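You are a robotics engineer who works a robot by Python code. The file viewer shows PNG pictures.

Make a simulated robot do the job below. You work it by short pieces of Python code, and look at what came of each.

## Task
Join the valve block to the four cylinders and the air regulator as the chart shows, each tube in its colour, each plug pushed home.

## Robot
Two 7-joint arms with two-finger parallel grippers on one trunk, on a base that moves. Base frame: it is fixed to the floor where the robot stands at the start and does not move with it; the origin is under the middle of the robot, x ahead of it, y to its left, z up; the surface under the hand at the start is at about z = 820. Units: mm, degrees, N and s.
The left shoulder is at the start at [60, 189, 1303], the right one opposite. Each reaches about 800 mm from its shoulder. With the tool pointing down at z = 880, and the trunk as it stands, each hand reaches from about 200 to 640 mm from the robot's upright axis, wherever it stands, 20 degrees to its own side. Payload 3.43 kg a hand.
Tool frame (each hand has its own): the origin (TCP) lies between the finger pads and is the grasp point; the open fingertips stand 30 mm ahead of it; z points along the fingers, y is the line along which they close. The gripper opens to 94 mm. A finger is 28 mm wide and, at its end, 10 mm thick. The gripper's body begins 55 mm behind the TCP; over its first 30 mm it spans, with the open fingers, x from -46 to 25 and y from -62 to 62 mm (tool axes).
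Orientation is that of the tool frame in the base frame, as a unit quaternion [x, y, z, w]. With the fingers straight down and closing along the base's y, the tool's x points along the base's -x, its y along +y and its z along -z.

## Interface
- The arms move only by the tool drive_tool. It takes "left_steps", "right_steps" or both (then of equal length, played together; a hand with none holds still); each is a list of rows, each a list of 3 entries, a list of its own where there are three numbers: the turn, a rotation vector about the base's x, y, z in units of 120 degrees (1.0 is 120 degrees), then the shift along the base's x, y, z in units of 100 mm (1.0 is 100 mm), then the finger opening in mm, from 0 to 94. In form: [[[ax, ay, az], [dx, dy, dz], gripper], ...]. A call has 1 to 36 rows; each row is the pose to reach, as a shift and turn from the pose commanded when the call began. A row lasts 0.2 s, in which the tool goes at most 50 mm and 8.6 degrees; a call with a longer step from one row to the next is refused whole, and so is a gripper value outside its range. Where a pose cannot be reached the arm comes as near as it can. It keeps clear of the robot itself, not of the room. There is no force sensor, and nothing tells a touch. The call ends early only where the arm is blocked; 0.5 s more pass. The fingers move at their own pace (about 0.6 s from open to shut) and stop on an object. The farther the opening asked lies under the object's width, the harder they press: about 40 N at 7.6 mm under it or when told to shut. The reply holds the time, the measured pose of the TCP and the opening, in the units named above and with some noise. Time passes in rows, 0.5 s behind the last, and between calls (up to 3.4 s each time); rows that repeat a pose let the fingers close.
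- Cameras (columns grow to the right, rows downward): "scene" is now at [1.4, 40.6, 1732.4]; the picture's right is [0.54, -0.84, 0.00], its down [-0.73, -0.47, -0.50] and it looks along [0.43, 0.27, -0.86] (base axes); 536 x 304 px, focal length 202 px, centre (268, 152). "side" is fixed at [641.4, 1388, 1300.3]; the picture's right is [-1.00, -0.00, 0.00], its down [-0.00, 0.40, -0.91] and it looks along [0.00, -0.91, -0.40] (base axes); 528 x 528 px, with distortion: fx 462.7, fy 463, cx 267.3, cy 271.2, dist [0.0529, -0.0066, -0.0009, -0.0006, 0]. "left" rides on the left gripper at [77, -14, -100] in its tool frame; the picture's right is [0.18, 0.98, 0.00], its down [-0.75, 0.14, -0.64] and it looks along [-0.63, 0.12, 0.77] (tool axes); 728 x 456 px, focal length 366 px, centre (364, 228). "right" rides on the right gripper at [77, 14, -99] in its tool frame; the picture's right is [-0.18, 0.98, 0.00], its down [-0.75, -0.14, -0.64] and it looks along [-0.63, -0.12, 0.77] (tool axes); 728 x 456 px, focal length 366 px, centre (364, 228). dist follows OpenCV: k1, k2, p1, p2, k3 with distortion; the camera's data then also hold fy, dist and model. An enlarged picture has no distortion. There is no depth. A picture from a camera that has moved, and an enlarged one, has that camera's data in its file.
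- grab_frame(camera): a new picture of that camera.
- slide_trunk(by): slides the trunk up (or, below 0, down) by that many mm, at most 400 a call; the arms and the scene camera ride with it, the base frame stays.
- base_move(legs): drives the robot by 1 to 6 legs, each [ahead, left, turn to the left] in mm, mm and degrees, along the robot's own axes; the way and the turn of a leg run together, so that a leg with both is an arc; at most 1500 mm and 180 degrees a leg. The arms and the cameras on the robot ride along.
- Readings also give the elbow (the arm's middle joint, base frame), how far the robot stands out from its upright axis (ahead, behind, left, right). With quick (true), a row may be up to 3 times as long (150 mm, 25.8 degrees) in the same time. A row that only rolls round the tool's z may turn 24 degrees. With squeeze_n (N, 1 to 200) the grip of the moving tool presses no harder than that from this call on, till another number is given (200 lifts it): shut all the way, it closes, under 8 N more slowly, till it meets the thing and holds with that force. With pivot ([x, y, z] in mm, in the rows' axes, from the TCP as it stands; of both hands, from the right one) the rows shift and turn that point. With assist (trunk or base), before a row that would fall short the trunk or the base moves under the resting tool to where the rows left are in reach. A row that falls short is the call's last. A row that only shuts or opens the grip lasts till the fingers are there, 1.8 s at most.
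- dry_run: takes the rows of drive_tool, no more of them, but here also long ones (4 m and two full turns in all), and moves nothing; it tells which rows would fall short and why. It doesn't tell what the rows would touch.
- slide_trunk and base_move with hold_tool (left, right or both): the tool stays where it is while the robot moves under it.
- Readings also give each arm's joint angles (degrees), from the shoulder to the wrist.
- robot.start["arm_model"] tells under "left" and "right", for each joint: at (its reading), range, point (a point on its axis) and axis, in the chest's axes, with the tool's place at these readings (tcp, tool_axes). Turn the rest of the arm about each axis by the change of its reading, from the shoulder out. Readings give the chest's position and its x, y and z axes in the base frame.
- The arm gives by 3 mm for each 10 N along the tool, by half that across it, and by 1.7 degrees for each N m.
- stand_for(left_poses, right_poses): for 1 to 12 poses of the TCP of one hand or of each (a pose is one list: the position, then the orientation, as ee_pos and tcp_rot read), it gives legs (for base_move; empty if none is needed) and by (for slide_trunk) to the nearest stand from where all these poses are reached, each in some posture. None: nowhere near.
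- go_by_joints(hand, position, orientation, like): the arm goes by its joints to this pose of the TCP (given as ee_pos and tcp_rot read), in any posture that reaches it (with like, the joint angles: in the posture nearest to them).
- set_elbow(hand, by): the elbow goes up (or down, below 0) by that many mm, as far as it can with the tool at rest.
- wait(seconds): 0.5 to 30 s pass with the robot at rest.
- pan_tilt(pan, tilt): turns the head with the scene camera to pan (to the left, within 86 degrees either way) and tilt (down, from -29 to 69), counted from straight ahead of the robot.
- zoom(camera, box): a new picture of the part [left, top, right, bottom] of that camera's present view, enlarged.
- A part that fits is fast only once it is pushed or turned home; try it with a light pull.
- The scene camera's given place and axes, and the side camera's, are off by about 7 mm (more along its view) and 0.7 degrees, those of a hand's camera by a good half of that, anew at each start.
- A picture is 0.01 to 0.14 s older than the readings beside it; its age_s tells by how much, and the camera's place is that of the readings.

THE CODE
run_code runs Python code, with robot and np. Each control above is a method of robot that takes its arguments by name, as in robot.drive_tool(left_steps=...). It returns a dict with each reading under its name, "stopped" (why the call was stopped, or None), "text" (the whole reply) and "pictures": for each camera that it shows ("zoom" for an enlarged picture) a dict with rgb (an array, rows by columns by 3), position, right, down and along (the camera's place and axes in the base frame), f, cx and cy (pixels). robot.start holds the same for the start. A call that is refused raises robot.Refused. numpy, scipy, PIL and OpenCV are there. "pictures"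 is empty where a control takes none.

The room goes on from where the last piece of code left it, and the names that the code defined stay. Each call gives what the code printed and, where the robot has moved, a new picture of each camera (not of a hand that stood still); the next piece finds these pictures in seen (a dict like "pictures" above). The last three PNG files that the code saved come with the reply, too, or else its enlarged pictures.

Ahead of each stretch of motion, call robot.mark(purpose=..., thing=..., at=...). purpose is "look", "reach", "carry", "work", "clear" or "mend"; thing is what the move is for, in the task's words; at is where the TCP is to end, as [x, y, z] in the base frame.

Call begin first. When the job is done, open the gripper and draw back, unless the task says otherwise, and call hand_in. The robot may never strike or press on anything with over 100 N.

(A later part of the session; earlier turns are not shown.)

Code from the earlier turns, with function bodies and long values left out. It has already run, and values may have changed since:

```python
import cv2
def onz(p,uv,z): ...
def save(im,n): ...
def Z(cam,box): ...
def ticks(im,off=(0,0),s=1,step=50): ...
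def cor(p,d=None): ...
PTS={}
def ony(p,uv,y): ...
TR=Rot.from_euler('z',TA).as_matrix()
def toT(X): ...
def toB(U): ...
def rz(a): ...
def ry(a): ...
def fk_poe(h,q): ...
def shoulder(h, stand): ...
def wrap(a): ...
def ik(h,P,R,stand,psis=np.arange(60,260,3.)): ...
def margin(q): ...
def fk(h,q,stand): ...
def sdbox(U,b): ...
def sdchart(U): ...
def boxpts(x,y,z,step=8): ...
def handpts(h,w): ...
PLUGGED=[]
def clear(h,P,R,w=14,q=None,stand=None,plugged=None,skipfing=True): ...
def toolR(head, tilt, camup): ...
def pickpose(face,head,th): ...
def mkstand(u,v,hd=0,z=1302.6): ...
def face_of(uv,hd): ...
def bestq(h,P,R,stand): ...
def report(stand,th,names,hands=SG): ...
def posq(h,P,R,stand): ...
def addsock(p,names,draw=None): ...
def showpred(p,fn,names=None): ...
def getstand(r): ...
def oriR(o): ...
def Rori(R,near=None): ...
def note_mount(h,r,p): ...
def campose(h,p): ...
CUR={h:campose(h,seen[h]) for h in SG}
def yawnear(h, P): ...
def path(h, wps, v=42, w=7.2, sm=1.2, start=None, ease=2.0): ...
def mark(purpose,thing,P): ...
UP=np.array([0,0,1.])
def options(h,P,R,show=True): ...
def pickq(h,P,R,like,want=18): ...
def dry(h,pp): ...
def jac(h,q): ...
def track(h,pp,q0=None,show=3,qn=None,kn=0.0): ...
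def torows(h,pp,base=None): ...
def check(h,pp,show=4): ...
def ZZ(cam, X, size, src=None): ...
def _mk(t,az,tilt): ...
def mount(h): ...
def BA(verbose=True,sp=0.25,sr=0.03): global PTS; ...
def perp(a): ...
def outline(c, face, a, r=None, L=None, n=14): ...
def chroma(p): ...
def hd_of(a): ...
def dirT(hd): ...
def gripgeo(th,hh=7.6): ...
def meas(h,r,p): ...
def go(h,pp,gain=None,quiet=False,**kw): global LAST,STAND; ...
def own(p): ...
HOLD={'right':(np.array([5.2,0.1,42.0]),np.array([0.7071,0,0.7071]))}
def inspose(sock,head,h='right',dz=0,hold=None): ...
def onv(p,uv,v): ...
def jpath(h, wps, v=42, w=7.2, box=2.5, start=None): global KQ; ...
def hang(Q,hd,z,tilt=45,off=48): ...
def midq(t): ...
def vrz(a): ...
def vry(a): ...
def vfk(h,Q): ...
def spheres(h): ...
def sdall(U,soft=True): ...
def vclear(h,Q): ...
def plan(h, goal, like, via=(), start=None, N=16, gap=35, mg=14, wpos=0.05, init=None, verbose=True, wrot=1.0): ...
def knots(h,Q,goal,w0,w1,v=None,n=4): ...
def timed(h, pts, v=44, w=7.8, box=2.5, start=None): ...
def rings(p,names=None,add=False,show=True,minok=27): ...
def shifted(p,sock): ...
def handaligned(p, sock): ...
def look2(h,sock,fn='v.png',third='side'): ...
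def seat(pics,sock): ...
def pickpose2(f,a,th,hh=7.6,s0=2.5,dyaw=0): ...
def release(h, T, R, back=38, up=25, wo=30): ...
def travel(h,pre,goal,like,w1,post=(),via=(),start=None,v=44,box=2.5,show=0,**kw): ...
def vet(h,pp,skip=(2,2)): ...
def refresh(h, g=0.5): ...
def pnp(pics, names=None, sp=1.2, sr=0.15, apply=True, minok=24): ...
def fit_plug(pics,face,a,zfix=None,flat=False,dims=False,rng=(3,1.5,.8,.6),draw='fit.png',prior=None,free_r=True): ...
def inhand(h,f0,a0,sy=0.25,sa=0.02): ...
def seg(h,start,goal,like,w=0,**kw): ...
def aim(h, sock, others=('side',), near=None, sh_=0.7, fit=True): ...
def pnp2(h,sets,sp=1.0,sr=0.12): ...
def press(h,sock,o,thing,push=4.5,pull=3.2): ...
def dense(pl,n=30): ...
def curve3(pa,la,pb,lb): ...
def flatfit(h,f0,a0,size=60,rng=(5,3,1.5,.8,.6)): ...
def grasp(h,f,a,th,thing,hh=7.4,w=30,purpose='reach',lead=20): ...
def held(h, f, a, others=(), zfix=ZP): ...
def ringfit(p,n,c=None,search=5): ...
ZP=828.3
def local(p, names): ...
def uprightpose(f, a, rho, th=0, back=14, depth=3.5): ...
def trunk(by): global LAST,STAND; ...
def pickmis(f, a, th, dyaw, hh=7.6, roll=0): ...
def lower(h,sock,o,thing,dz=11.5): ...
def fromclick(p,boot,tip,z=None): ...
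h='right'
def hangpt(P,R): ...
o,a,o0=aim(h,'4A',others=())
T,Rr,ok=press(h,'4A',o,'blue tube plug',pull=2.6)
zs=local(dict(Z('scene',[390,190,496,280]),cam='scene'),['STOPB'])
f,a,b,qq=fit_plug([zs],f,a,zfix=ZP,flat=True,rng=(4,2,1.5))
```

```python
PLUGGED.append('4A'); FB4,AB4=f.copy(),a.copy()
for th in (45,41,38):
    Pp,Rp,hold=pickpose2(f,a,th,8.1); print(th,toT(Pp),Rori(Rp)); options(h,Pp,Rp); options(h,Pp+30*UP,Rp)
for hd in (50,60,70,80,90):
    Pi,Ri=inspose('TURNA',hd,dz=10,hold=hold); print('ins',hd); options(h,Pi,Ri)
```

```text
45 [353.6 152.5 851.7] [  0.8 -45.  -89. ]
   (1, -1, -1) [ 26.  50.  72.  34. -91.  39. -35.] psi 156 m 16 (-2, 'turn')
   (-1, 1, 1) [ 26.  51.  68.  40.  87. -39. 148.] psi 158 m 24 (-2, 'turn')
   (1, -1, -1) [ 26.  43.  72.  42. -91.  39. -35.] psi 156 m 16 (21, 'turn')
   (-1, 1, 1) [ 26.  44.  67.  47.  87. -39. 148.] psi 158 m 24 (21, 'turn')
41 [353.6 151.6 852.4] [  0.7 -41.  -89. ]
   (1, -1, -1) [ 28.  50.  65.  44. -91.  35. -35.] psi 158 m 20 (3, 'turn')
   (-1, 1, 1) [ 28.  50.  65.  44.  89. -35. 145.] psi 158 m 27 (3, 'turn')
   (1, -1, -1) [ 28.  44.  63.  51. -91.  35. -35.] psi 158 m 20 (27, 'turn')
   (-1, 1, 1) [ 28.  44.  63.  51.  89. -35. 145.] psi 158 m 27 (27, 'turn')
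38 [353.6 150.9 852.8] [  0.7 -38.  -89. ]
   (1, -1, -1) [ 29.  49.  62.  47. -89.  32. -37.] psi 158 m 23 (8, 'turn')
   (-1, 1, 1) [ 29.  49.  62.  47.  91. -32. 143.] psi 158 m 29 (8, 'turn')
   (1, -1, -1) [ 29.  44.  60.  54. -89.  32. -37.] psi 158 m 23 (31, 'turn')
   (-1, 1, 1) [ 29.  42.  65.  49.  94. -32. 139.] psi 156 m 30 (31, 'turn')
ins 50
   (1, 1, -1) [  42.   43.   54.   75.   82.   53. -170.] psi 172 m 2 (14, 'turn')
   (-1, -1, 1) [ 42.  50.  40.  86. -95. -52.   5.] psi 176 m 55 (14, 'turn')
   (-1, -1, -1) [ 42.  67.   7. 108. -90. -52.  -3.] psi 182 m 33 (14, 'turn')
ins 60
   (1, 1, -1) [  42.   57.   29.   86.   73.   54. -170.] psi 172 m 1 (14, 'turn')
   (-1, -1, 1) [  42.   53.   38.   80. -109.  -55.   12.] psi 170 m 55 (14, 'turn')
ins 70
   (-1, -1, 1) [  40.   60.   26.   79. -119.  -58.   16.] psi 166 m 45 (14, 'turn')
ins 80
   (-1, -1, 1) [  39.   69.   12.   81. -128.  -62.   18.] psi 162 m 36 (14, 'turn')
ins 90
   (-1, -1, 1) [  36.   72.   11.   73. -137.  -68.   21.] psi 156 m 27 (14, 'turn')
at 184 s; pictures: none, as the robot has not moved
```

```python
TH=39
Pp,Rp,hold=pickpose2(FB4,AB4,TH,8.1); print(clear(h,Pp,Rp,30))
rows,Bk=release(h,T-0.7*UP,Rr,back=45,up=25)
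hov=(Pp+32*UP,Rp)
pp=travel(h,[Bk+(25,)],(Pp+60*UP,Rp),[28,44,60,54,-89,33,-37],30,post=[(hov[0],hov[1],30,22)],via=[toB((365,560,1040)),toB((360,300,1020))],start=rows[-1],show=1,N=20,gap=60)
pp=rows+pp
check(h,pp,show=3); print(vet(h,pp))
```

```text
{'fing': (12, 'turnrod'), 'body': (7, 'turn'), 'cam': (122, 'turn'), 'wrist': (43, 'turn')}
plan cost 522 end q [ 29.  42.  52.  66. -92.  33. -33.] margin 22.0 clear 38.0
[[ 347.  605.  964.  -42.   63.   -5.  105.  131.  -51.  -19.]
 [ 396.  585. 1030.  -34.   45.   -1.  115.  113.  -38.  -26.]
 [ 392.  536. 1037.  -22.   34.    6.  123.   93.  -22.  -32.]
 [ 384.  493. 1036.   -8.   28.   12.  124.   72.   -7.  -37.]
 [ 378.  451. 1032.    5.   26.   17.  119.   50.    7.  -41.]
 [ 371.  397. 1028.   15.   25.   21.  111.   26.   17.  -42.]
 [ 363.  338. 1018.   20.   26.   26.  102.    1.   23.  -41.]
 [ 358.  283. 1001.   23.   29.   31.   93.  -22.   26.  -40.]
 [ 355.  232.  977.   24.   32.   38.   85.  -45.   29.  -38.]
 [ 357.  182.  954.   27.   36.   44.   75.  -69.   31.  -36.]
 [ 354.  151.  913.   29.   42.   52.   66.  -92.   33.  -33.]]
0 [355. 577. 905.] [ 11. -40. 105.] [-38.  72.  -5. 103. 123. -46. -13.] ('fing', (-1, 'p4A'))
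3 [353. 586. 923.] [ 11. -40. 105.] [-39.  70.  -6. 104. 125. -47. -15.] ('fing', (7, 'p4A'))
6 [372. 602. 995.] [ 16. -34. 111.] [-39.  58.  -8. 112. 123. -46. -22.] ('fing', (57, 'p4A'))
9 [ 394.  554. 1036.] [ 23. -20. 132.] [-27.  44.  -7. 126. 100. -28. -29.] ('fing', (92, 'p4A'))
12 [ 385.  495. 1036.] [ 19.  -5. 152.] [ -9.  36.  -4. 133.  64.  -8. -27.] ('cam', (72, 'chart'))
15 [ 376.  434. 1032.] [ 12.   5. 172.] [  9.  16.  34. 107.  31.  13. -31.] ('cam', (66, 'chart'))
18 [ 366.  360. 1022.] [   5.    2. -166.] [ 19.  23.  30. 102.  10.  22. -41.] ('cam', (92, 'chart'))
21 [ 359.  295. 1005.] [  -1.   -7. -147.] [ 22.  29.  28.  96. -17.  25. -40.] ('fing', (102, 'turn'))
24 [356. 237. 979.] [  -4.  -19. -127.] [ 24.  34.  32.  89. -45.  28. -36.] ('fing', (74, 'turn'))
27 [357. 180. 952.] [  -3.  -31. -107.] [ 27.  39.  38.  80. -73.  31. -33.] ('fing', (62, 'turnrod'))
30 [354. 151. 903.] [  1. -39. -90.] [ 29.  46.  45.  70. -95.  33. -29.] ('fing', (44, 'turnrod'))
32 [354. 151. 885.] [  1. -39. -89.] [ 29.  50.  46.  68. -97.  34. -27.] ('fing', (32, 'turnrod'))
rows 33 min margin 14 worst (-1, 0, ('fing', (-1, 'p4A')))
rows 33 end q [ 29.  50.  46.  68. -97.  34. -27.] margin 14.0 clear -13.0 row 2 sphere 0
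DRY: every row is in reach
True
at 184 s; pictures: scene, side
```

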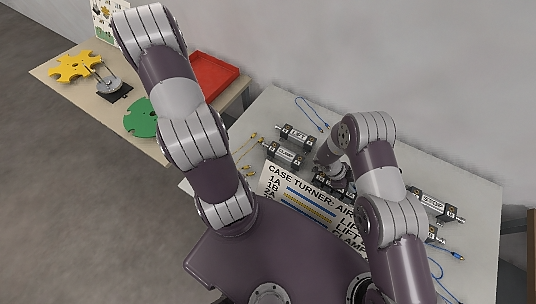

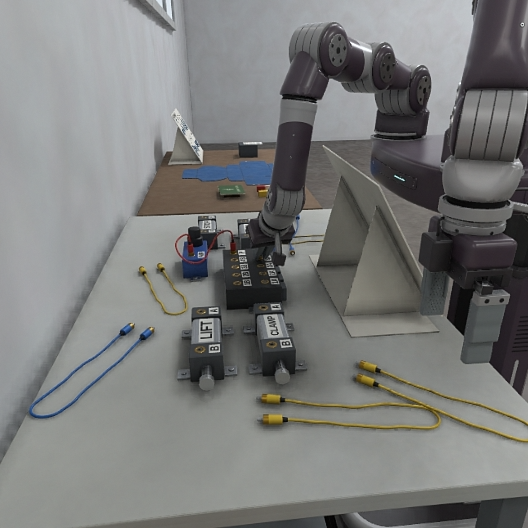

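```python
def letgo(h,T,R,thing,back=45,up=25,wo=30,mid=None):
    rows,Bk=release(h,T-0.7*UP,R,back=back,up=up,wo=wo)
    pp=rows+timed(h,([] if mid is None else mid)+[Bk+(26,)],box=1.5,start=rows[-1])
    if 'every row' not in dry(h,pp)['text']: return None
    mark('clear',thing,Bk[0]); return go(h,pp,gain=0.3)
r=letgo(h,T,Rr,'blue tube plug in 4A')
```

```text
DRY: every row is in reach
t 186.3 at [347.6 604.9 963.4] err [ 0.7 -1.5 -2. ] [0.01, 0.27, -0.07] grip 30.3 q [-42.  64.  -7. 106. 130. -51. -20.] chest z 1239.4 []
at 186 s; pictures: scene, right, side
```

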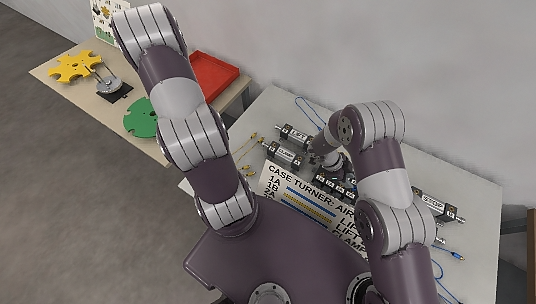

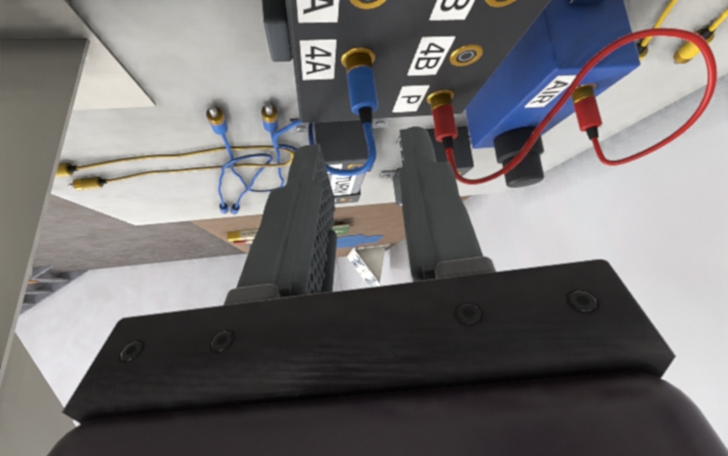

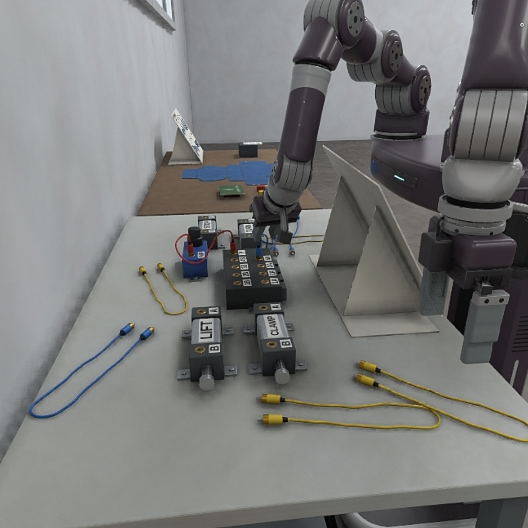

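```python
pp=travel(h,[],(Pp+60*UP,Rp),[28,44,60,54,-89,33,-37],30,post=[(hov[0],hov[1],30,22)],via=[toB((360,595,1030)),toB((365,500,1040)),toB((360,300,1020))],N=20,gap=60)
print([toT(x[0]).round().tolist() for x in pp[:8]])
if vet(h,pp):
    mark('reach','free plug of the blue tube from 4A',hov[0]); r=go(h,pp,gain=0.8)
```

```text
plan cost 521 end q [ 29.  41.  54.  65. -91.  33. -34.] margin 22.0 clear 38.0
[[352.0, 606.0, 969.0], [364.0, 606.0, 985.0], [380.0, 604.0, 1007.0], [390.0, 594.0, 1024.0], [393.0, 577.0, 1032.0], [391.0, 556.0, 1035.0], [388.0, 535.0, 1037.0], [386.0, 515.0, 1037.0]]
rows 28 end q [ 29.  50.  45.  69. -98.  34. -27.] margin 15.0 clear 38.0 row 25 sphere 1
DRY: every row is in reach
t 192.6 at [353.8 150.6 884.6] err [ 0.2 -0.7 -0.1] [0.11, 0.07, -0.13] grip 30.3 q [ 28.  49.  46.  68. -97.  34. -28.] chest z 1235.1 []
at 193 s; pictures: scene, right, side
```

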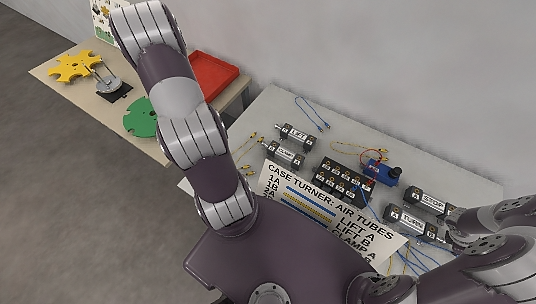

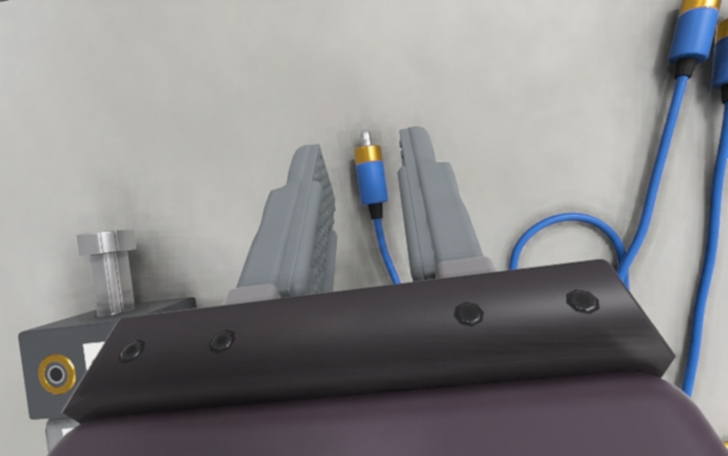

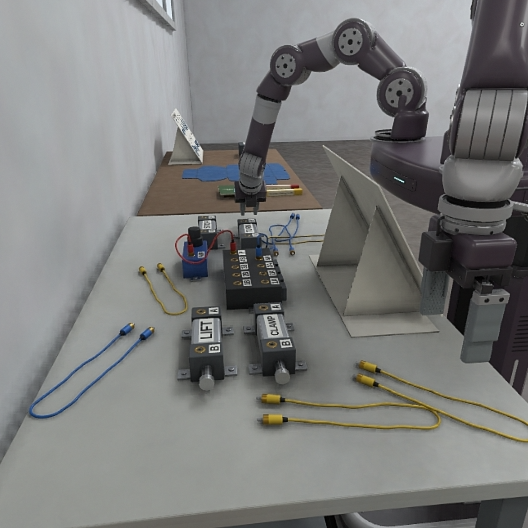

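```python
p=refresh(h)
zb=own(ZZ(h,PTS['STOPB'],80)); pnp2(h,[(zb,['STOPB'])])
f,a=flatfit(h,FB4,AB4)
zz=own(dict(Z('right',[560,0,728,105]),cam='right')); save(ticks(zz['rgb']),'z1.png')
p=own(dict(robot.grab_frame(camera=h)['pictures'][h],cam=h))
for uv in [(684,78),(700,5),(727,102),(570,215),(513,268),(625,280),(688,395),(400,283)]: print(uv,toT(onz(cor(p),uv,825)).round())
```

```text
settled [ 0.2 -0.6  0.4]
pnp [('STOPB', 0.99)] shift [-0.22, 0.09, -0.21] turn [-0.0, 0.01, 0.01] res 0.0
plug [354.6 117.5 828.3] -89.3 [np.float64(-0.16)] (40, 0.95)
(684, 78) [205. 107. 825.]
(700, 5) [195.  75. 825.]
(727, 102) [189. 121. 825.]
(570, 215) [262. 163. 825.]
(513, 268) [291. 186. 825.]
(625, 280) [241. 197. 825.]
(688, 395) [219. 254. 825.]
(400, 283) [347. 187. 825.]
at 193 s; pictures: fit.png, z1.png
```

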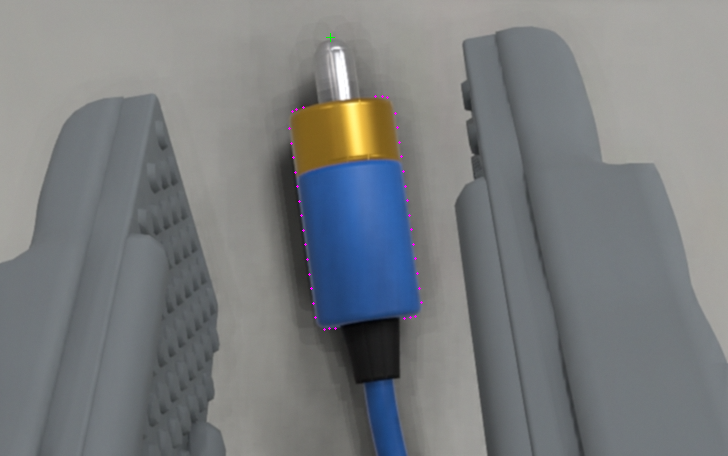

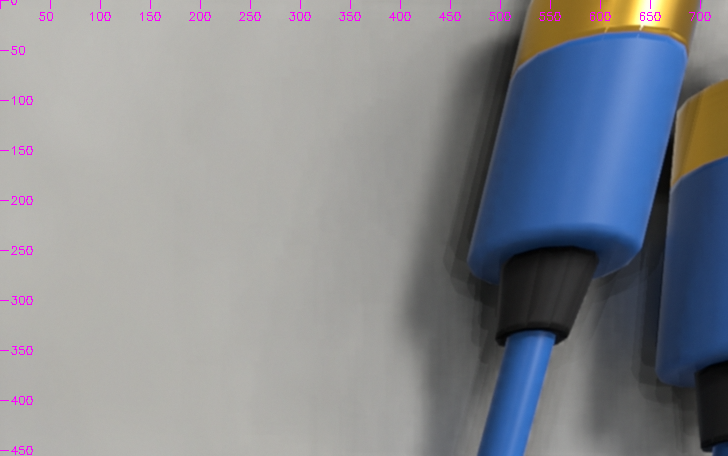

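```python
r=grasp(h,f,a,TH,'free plug of the blue tube from 4A',hh=8.1)
```

```text
{'fing': (13, 'turnrod'), 'body': (7, 'turn'), 'cam': (122, 'turnrod'), 'wrist': (43, 'turn')}
DRY: every row is in reach
t 194.3 at [354.3 150.5 852.3] err [ 0.1  1.  -0.9] [-0.37, -0.05, 0.0] grip 12.5 q [ 28.  55.  46.  63. -98.  34. -25.] chest z 1235.2 []
C0 z 819.9
at 195 s; pictures: scene, right, side
```

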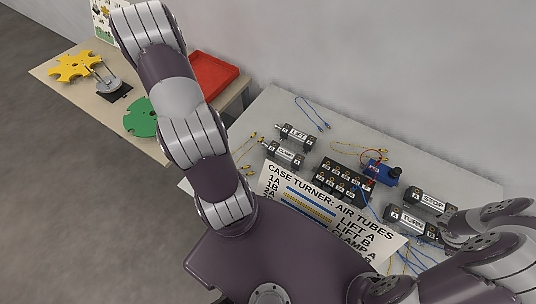

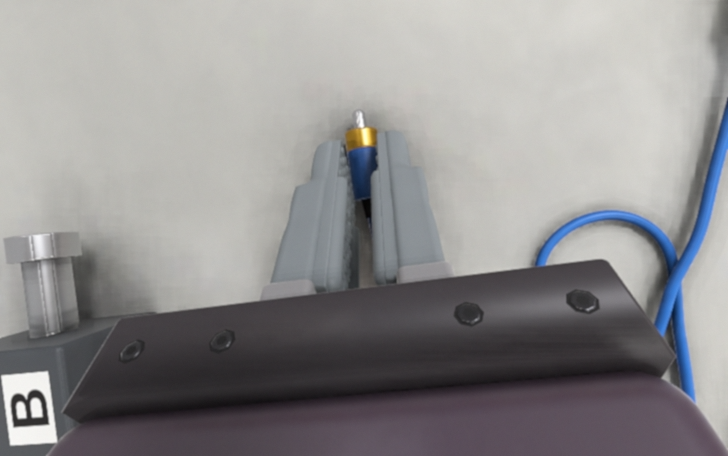

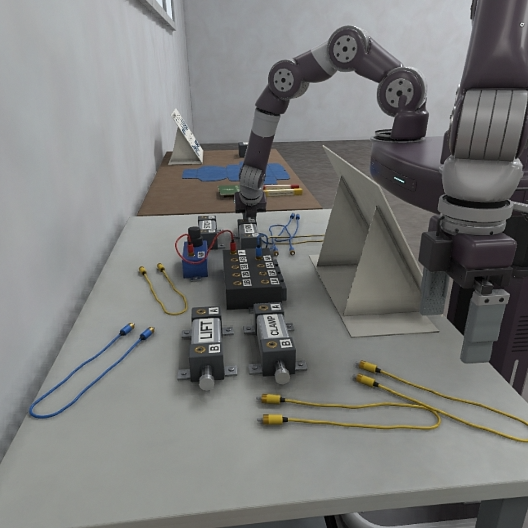

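```python
held(h,f,a)
P,R=CUR[h]
pre=[(P+12*UP+TR@[0,1,0],R,0,22),(P+45*UP+TR@[0,6,0],R,0,35)]
q=track(h,[x[:3] for x in pre],show=0)[-1]
gi=inspose('TURNA',62,dz=22); print(toT(gi[0]),Rori(gi[1])); options(h,*gi)
gpre=(gi[0]+28*UP+TR@[12,0,0],gi[1])
pB,stB=seg(h,(pre[-1][0],R,0,q),gpre,[42,50,38,82,-109,-55,12],via=[toB((370,210,1040)),toB((430,290,1110)),toB((470,340,1060)),toB((440,350,990))],wpos=0.25,N=20)
pp=timed(h,pre+pB+[(gi[0],gi[1],0,15)],v=40,box=3.5)
check(h,pp,show=2); print(vet(h,pp))
print([round(np.linalg.norm(x[0]+x[1]@(HOLD[h][0]-36*HOLD[h][1])-PTS['4A']-36*UP)) for x in pp])
```

```text
in tool [10.75, 0.1, 40.75] [0.775, -0.002, 0.632] planned [10.06, 0.0, 39.46] [np.float64(-0.19)] (24, 0.93)
[365.9 360.9 926.8] [  23.9   44.9 -118. ]
   (1, 1, -1) [  41.   59.   18.   95.   71.   53. -170.] psi 172 m 2 (27, 'turn')
   (-1, -1, 1) [  41.   54.   29.   88. -110.  -54.   12.] psi 170 m 54 (27, 'turn')
plan cost 157 end q [  40.   51.   25.   91. -111.  -54.   16.] margin 26.0 clear 40.0
0 [354. 151. 856.] [  1. -39. -89.] [ 28.  55.  46.  64. -98.  34. -26.] ('body', (8, 'turn'))
2 [356. 158. 892.] [  2. -37. -90.] [ 28.  46.  47.  70. -97.  32. -26.] ('fing', (32, 'turnrod'))
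4 [361. 179. 959.] [  8. -30. -94.] [ 29.  30.  47.  82. -94.  22. -26.] ('fing', (68, 'turnrod'))
6 [ 374.  209. 1025.] [ 18. -20. -98.] [ 32.  19.  41.  95. -88.   7. -27.] ('fing', (120, 'turn'))
8 [ 401.  251. 1074.] [  27.   -9. -101.] [ 32.  26.  12. 115. -82.  -6. -26.] ('fing', (170, 'turn'))
10 [ 437.  298. 1088.] [  32.    4. -104.] [ 30.  37.  -7. 121. -95. -19.  -6.] ('fing', (182, 'knob'))
12 [ 456.  334. 1051.] [  31.   18. -107.] [ 29.  46.  -7. 115. -99. -30.   4.] ('fing', (130, 'knob'))
14 [433. 350. 997.] [  27.   31. -112.] [  33.   56.   -5.  110. -102.  -42.    9.] ('fing', (93, 'knob'))
16 [391. 358. 959.] [  25.   41. -116.] [  38.   63.   -3.  108. -107.  -50.   10.] ('fing', (58, 'turn'))
18 [369. 361. 935.] [  24.   45. -118.] [  41.   68.   -1.  107. -108.  -53.    9.] ('fing', (35, 'turn'))
20 [366. 361. 927.] [  24.   45. -118.] [  41.   69.   -1.  106. -107.  -52.    7.] ('fing', (27, 'turn'))
rows 21 min margin 18 worst (8, 0, ('body', (8, 'turn')))
rows 21 end q [  41.   69.   -1.  106. -107.  -52.    7.] margin 18.0 clear 25.0 row 2 sphere 1
DRY: every row is in reach
True
[408, 404, 395, 382, 369, 359, 349, 339, 330, 319, 305, 287, 264, 240, 218, 199, 186, 178, 175, 173, 173]
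at 195 s; pictures: scene, side, fit.png
```

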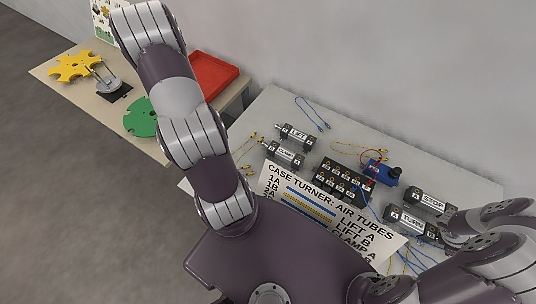

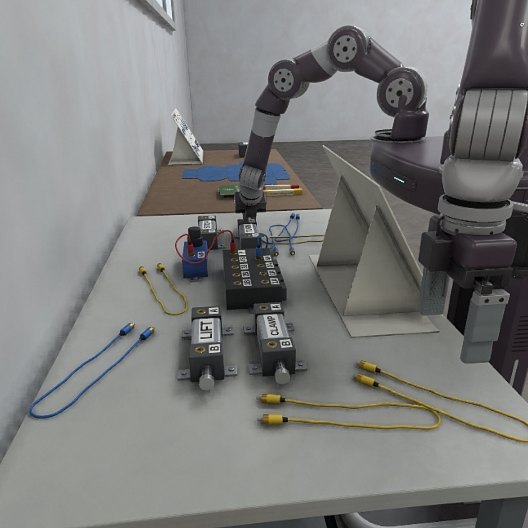

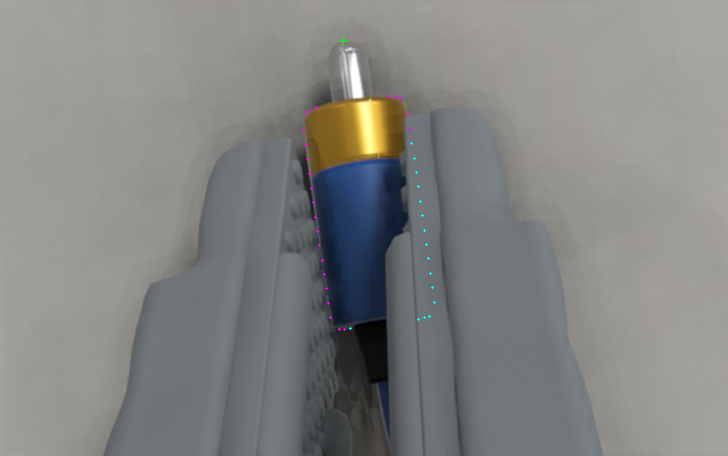

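```python
mark('carry','blue tube plug to TURN A',gi[0]); r=go(h,pp,gain=0.8)
```

```text
t 199.1 at [366.2 360.  927.7] err [ 0.4 -1.1  1.1] [-0.07, -0.06, -0.37] grip 12.5 q [  41.   65.    5.  103. -107.  -52.    8.] chest z 1235.1 []
at 199 s; pictures: scene, right, side
```

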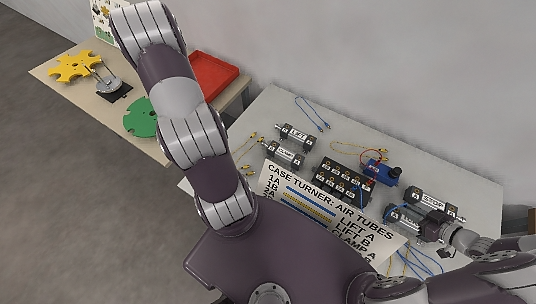

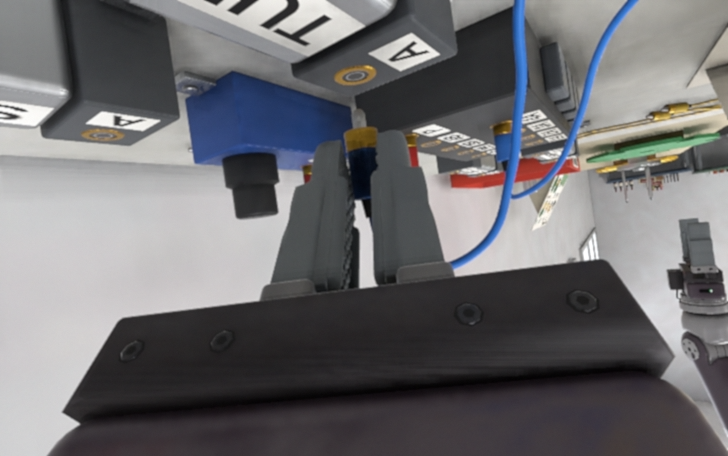

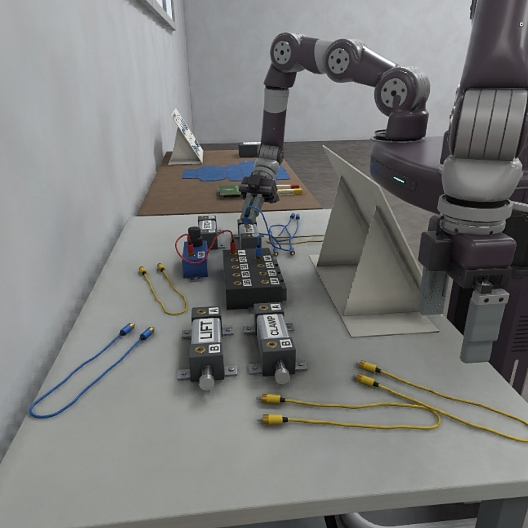

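```python
refresh(h)
o,a,o0=aim(h,'TURNA',others=('side',),near=['STOPA'])
zs=dict(Z('scene',[330,160,476,270]),cam='scene'); save(ticks(cv2.resize(zs['rgb'],None,fx=2,fy=2,interpolation=cv2.INTER_CUBIC),s=2),'s1.png')
zd=dict(Z('side',[215,175,315,275]),cam='side'); save(ticks(cv2.resize(zd['rgb'],None,fx=1.7,fy=1.7,interpolation=cv2.INTER_CUBIC),s=1.7),'d1.png')
```

```text
settled [-0.3 -1.   0.5]
pnp ['TURNA'] shift [0.29, 0.13, 0.66] turn [0.01, -0.01, -0.0] res 0.1 scales [np.float64(1.014)]
pnp [('TURNA', 1.014)] shift [0.29, 0.13, 0.67] turn [0.01, -0.01, -0.0] res 0.1
prior [0.73, -0.86, 23.52] axis [0.001, -0.001, -1.0]
side ring off [-0.1, -0.09] scale 1.0 36 0.32
fit   [0.62, -0.77, 23.69] axis [0.005, 0.011, -1.0] [np.float64(-0.1), np.float64(-0.29)] (54, 0.53) in tool [10.6, 0.23, 40.66] [0.767, 0.002, 0.642]
at 199 s; pictures: fit.png, s1.png, d1.png
```

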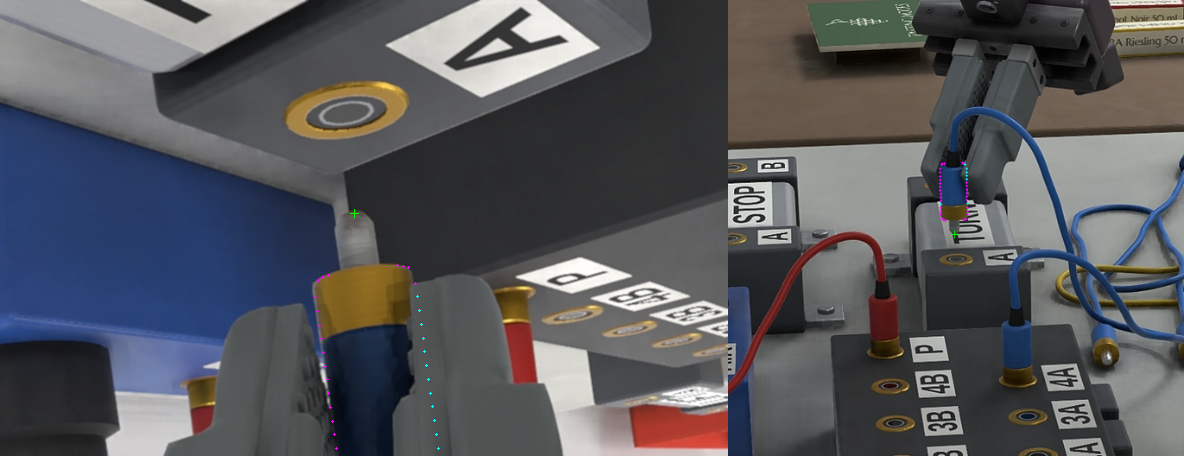

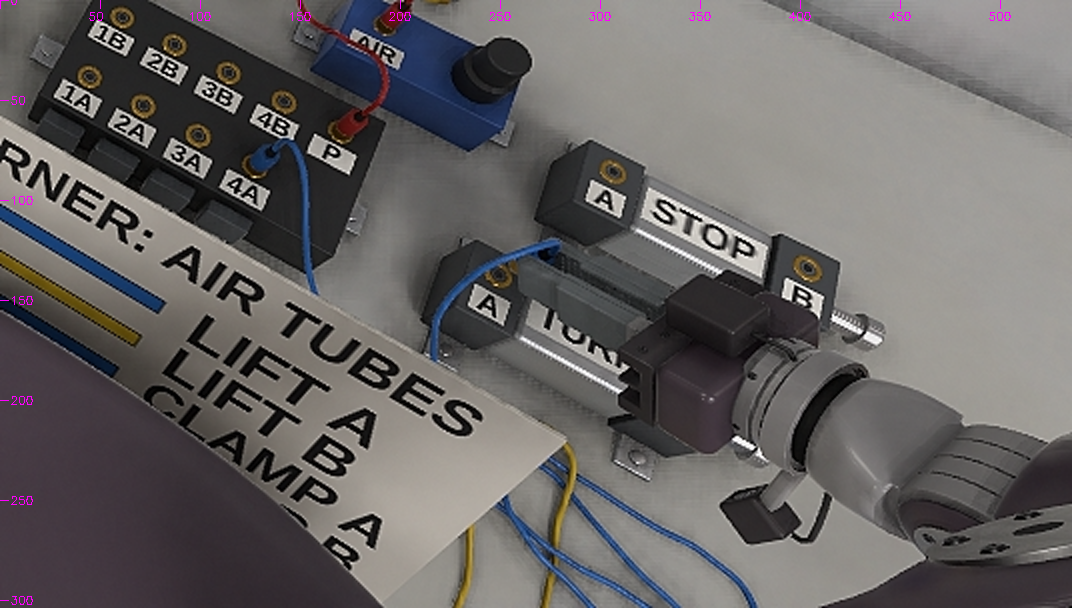

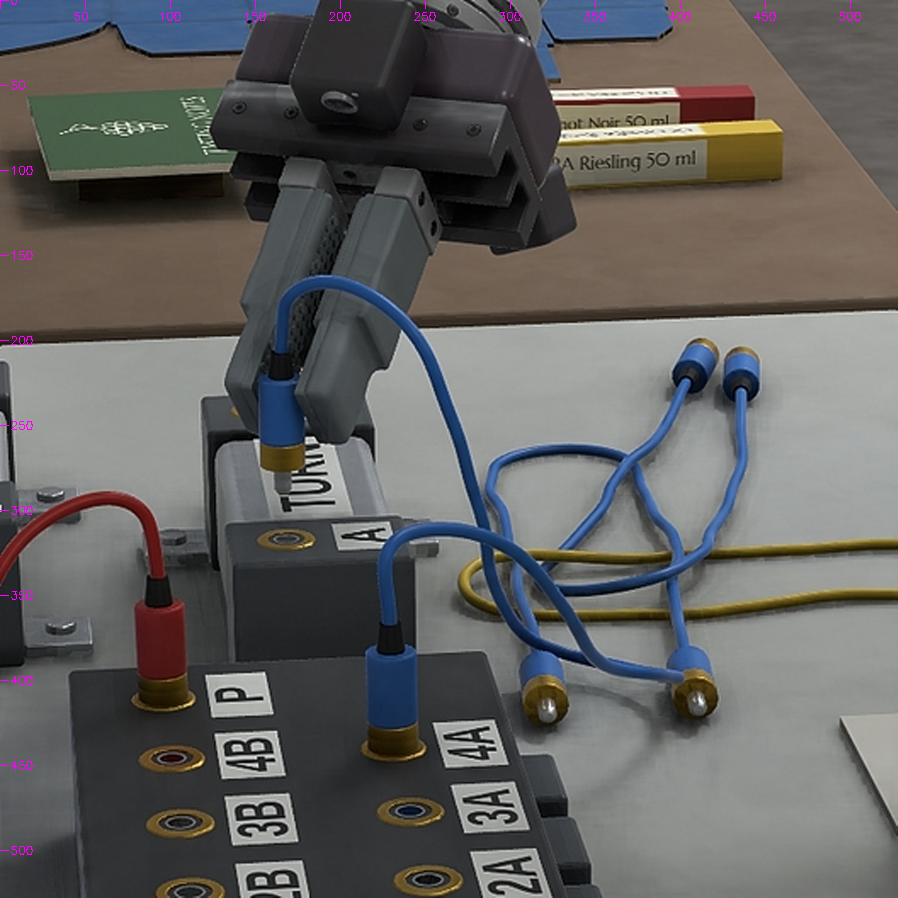

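```python
T,Rr,ok=press(h,'TURNA',o,'blue tube plug',pull=2.6)
print(ok)
```

```text
t 200.9 at [365.8 360.9 900.2] err [ 0.5 -0.3  3.7] [0.42, -0.51, -0.09] grip 12.5 q [  41.   70.    6.   99. -106.  -53.    6.] chest z 1235.7 []
pressed: hand is [ 0.5 -0.3 -0.8] from the seat
t 202.4 at [365.8 360.9 907.3] err [ 0.6 -0.5 -3.8] [-0.35, 0.13, -0.1] grip 12.5 q [  41.   68.    6.  100. -106.  -52.    6.] chest z 1235.2 []
True
at 203 s; pictures: scene, right, side
```

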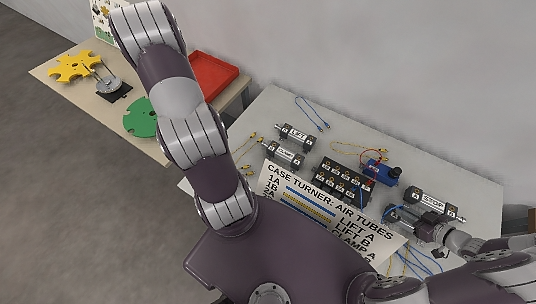

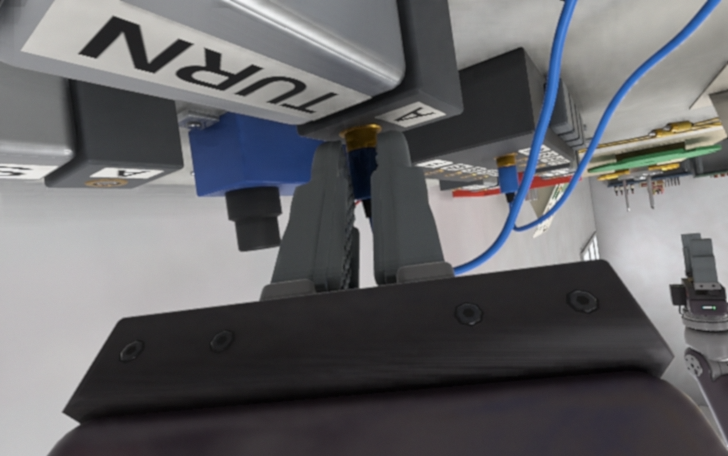

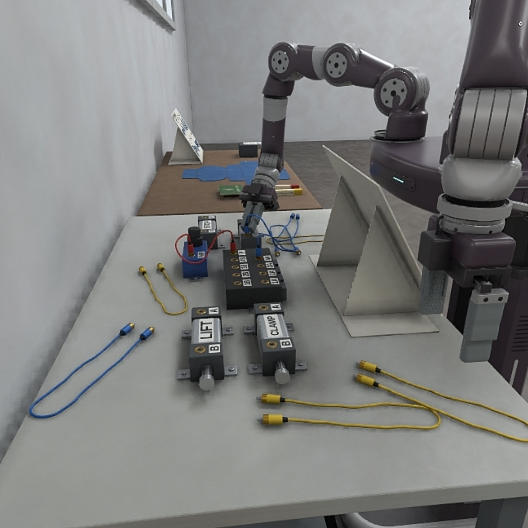

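```python
look2(h,'TURNA')
zd=dict(Z('side',[215,175,315,275]),cam='side'); save(ticks(cv2.resize(zd['rgb'],None,fx=1.7,fy=1.7,interpolation=cv2.INTER_CUBIC),s=1.7),'d1.png')
zs=local(dict(Z('scene',[380,200,486,290]),cam='scene'),['STOPB']); save(ticks(cv2.resize(zs['rgb'],None,fx=2,fy=2,interpolation=cv2.INTER_CUBIC),s=2),'s1.png')
```

```text
at 204 s; pictures: v.png, d1.png, s1.png
```

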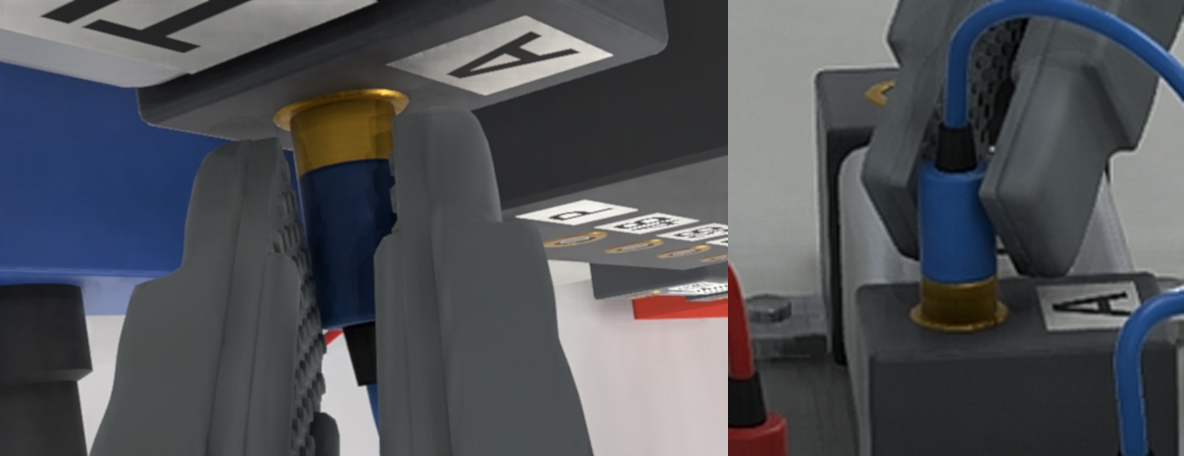

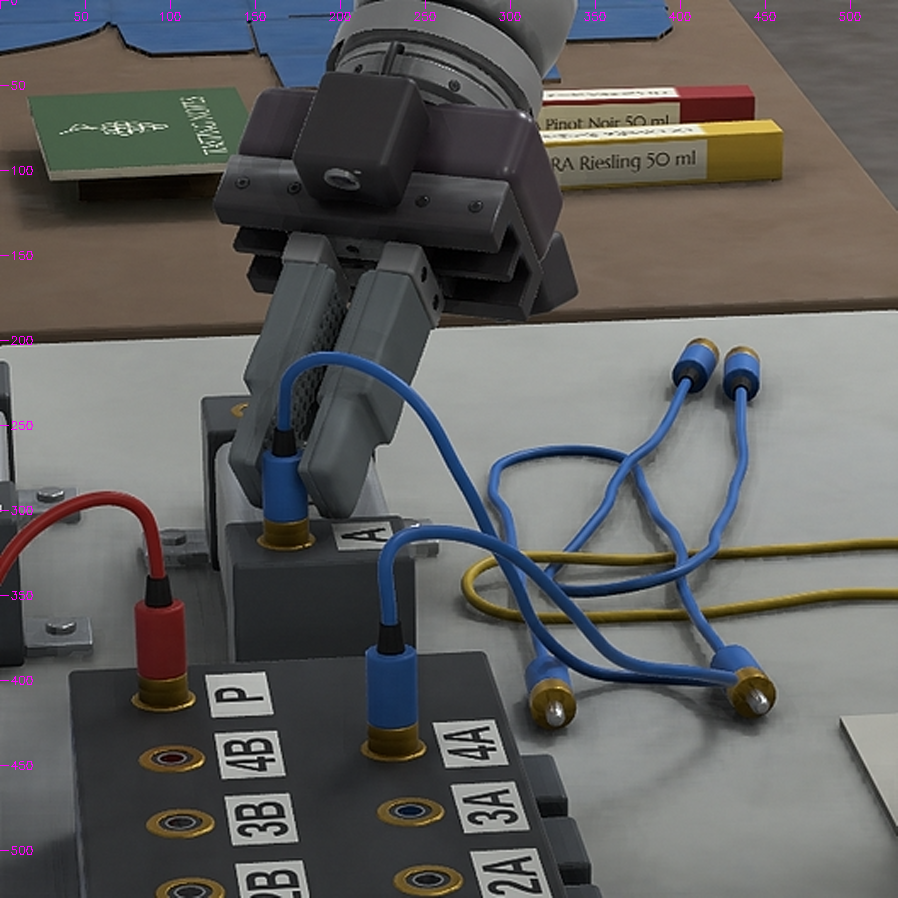

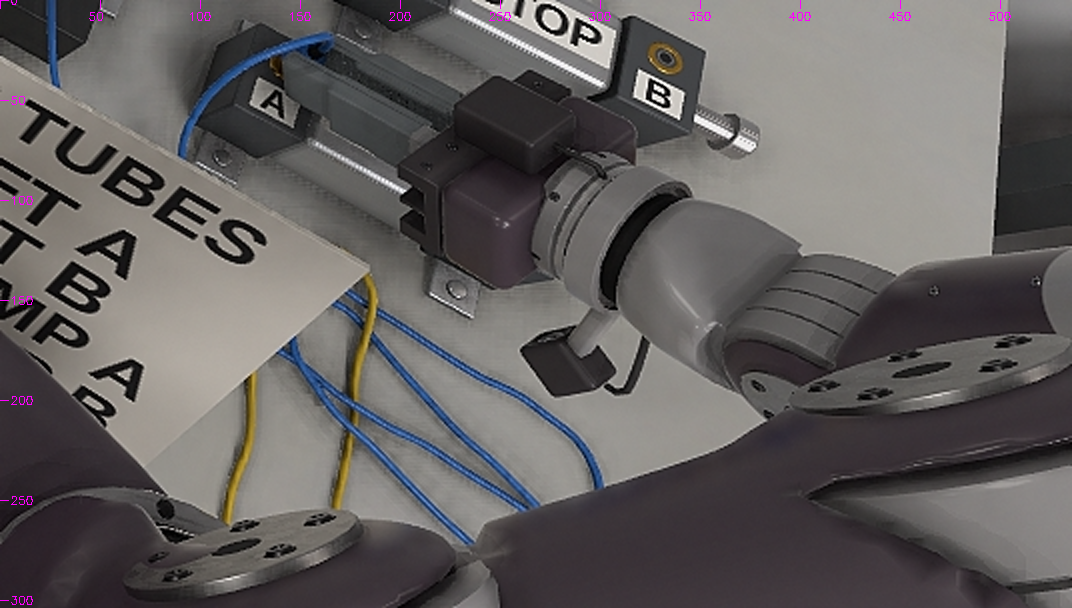

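```python
PLUGGED.append('TURNA')
r=letgo(h,T,Rr,'blue tube plug in TURN A',back=48,up=12,wo=28)
```

```text
DRY: every row is in reach
t 205.3 at [348.  328.2 945.8] err [-0.5  0.2 -3.6] [0.02, -0.08, 0.14] grip 28.8 q [  46.   63.    5.  103. -114.  -54.   10.] chest z 1235.1 []
at 205 s; pictures: scene, right, side
```

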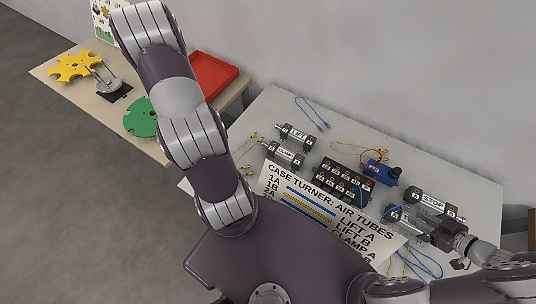

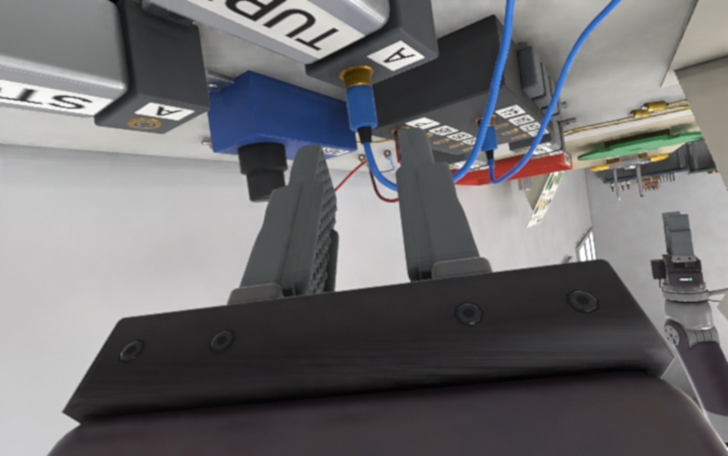

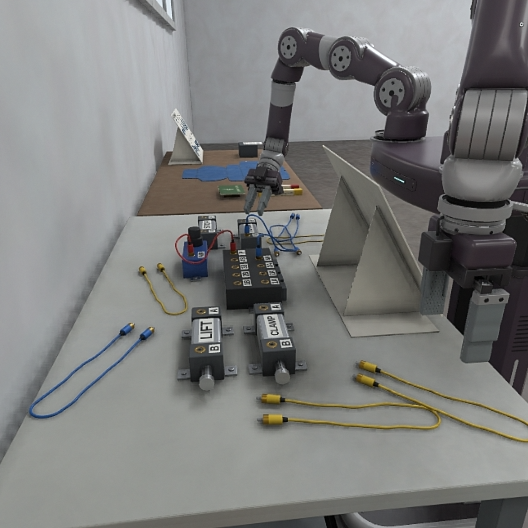

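```python
zd=dict(Z('side',[215,175,315,275]),cam='side'); save(ticks(cv2.resize(zd['rgb'],None,fx=1.7,fy=1.7,interpolation=cv2.INTER_CUBIC),s=1.7),'d1.png')
A3=dirT(-107); F3=toB((207.5,107,ZP))+36*A3
for th in (45,40):
    Pp,Rp,hold=pickpose2(F3,A3,th,8.1); print(th,toT(Pp),Rori(Rp)); options(h,Pp,Rp); options(h,Pp+30*UP-30*A3,Rp)
```

```text
45 [206.9 105.1 851.7] [ -13.2  -43.  -107. ]
   (1, -1, 1) [  43.   63.   29.   90. -117.   46.    3.] psi 182 m 9 (39, 'table')
   (1, -1, -1) [  43.   40.   79.   47. -101.   41.  -20.] psi 166 m 14 (39, 'table')
   (-1, 1, 1) [ 43.  38.  83.  42.  81. -40. 157.] psi 164 m 12 (39, 'table')
   (1, -1, 1) [  38.   53.   36.   93. -112.   46.    3.] psi 182 m 9 (69, 'table')
   (1, -1, -1) [ 38.  32.  78.  58. -98.  42. -17.] psi 168 m 13 (69, 'table')
   (-1, 1, 1) [ 38.  30.  82.  54.  84. -42. 160.] psi 166 m 12 (69, 'table')
40 [206.6 104.  852.5] [ -11.7  -38.3 -107. ]
   (1, -1, 1) [  45.   65.   20.   97. -120.   41.    3.] psi 182 m 14 (46, 'table')
   (1, -1, -1) [  45.   39.   75.   52. -100.   35.  -22.] psi 166 m 20 (46, 'table')
   (-1, 1, 1) [ 45.  37.  80.  47.  83. -35. 155.] psi 164 m 15 (46, 'table')
   (1, -1, 1) [  40.   55.   28.   99. -115.   41.    3.] psi 182 m 14 (76, 'table')
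   (1, -1, -1) [ 40.  31.  74.  63. -98.  37. -19.] psi 168 m 18 (76, 'table')
   (-1, 1, 1) [ 40.  29.  78.  59.  85. -37. 158.] psi 166 m 14 (76, 'table')
   (-1, 1, -1) [  40.   72.   -4.  118.   61.  -43. -172.] psi 186 m 0 (76, 'table')
at 205 s; pictures: d1.png
```

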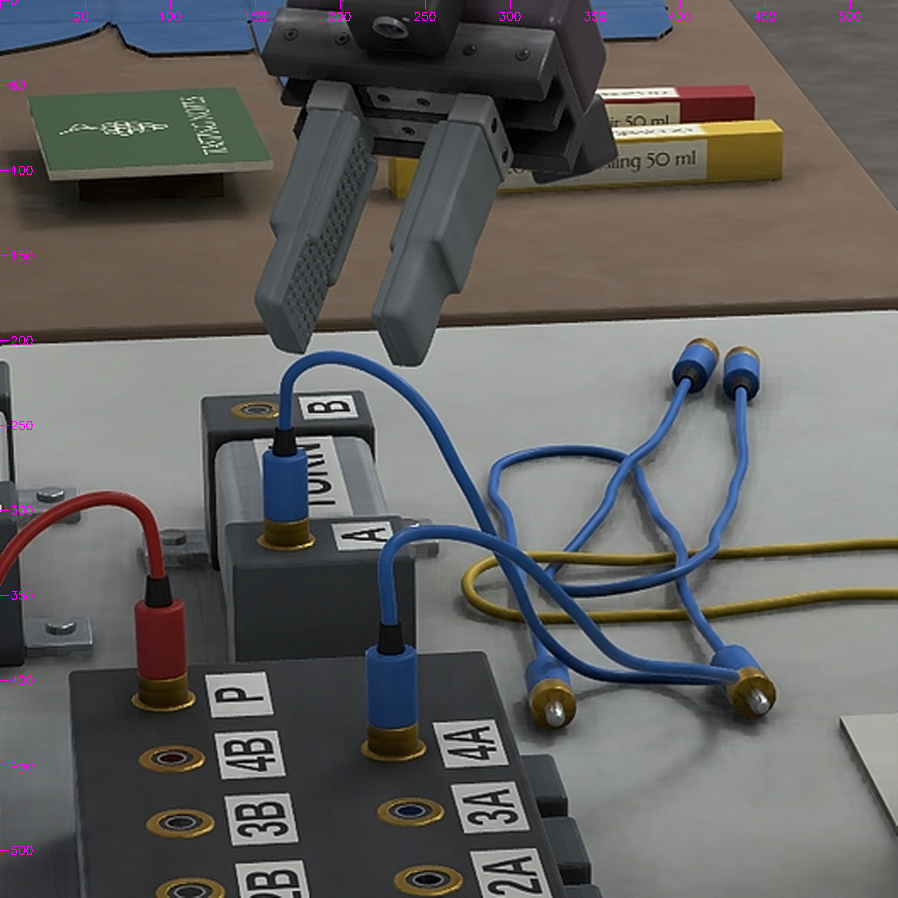

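```python
zd=dict(Z('side',[262,212,306,256]),cam='side'); save(cv2.resize(zd['rgb'],None,fx=2,fy=2,interpolation=cv2.INTER_CUBIC),'d1.png')
zs=dict(Z('scene',[392,236,445,266]),cam='scene'); save(cv2.resize(zs['rgb'],None,fx=2,fy=2,interpolation=cv2.INTER_CUBIC),'s1.png')
```

```text
at 205 s; pictures: d1.png, s1.png
```

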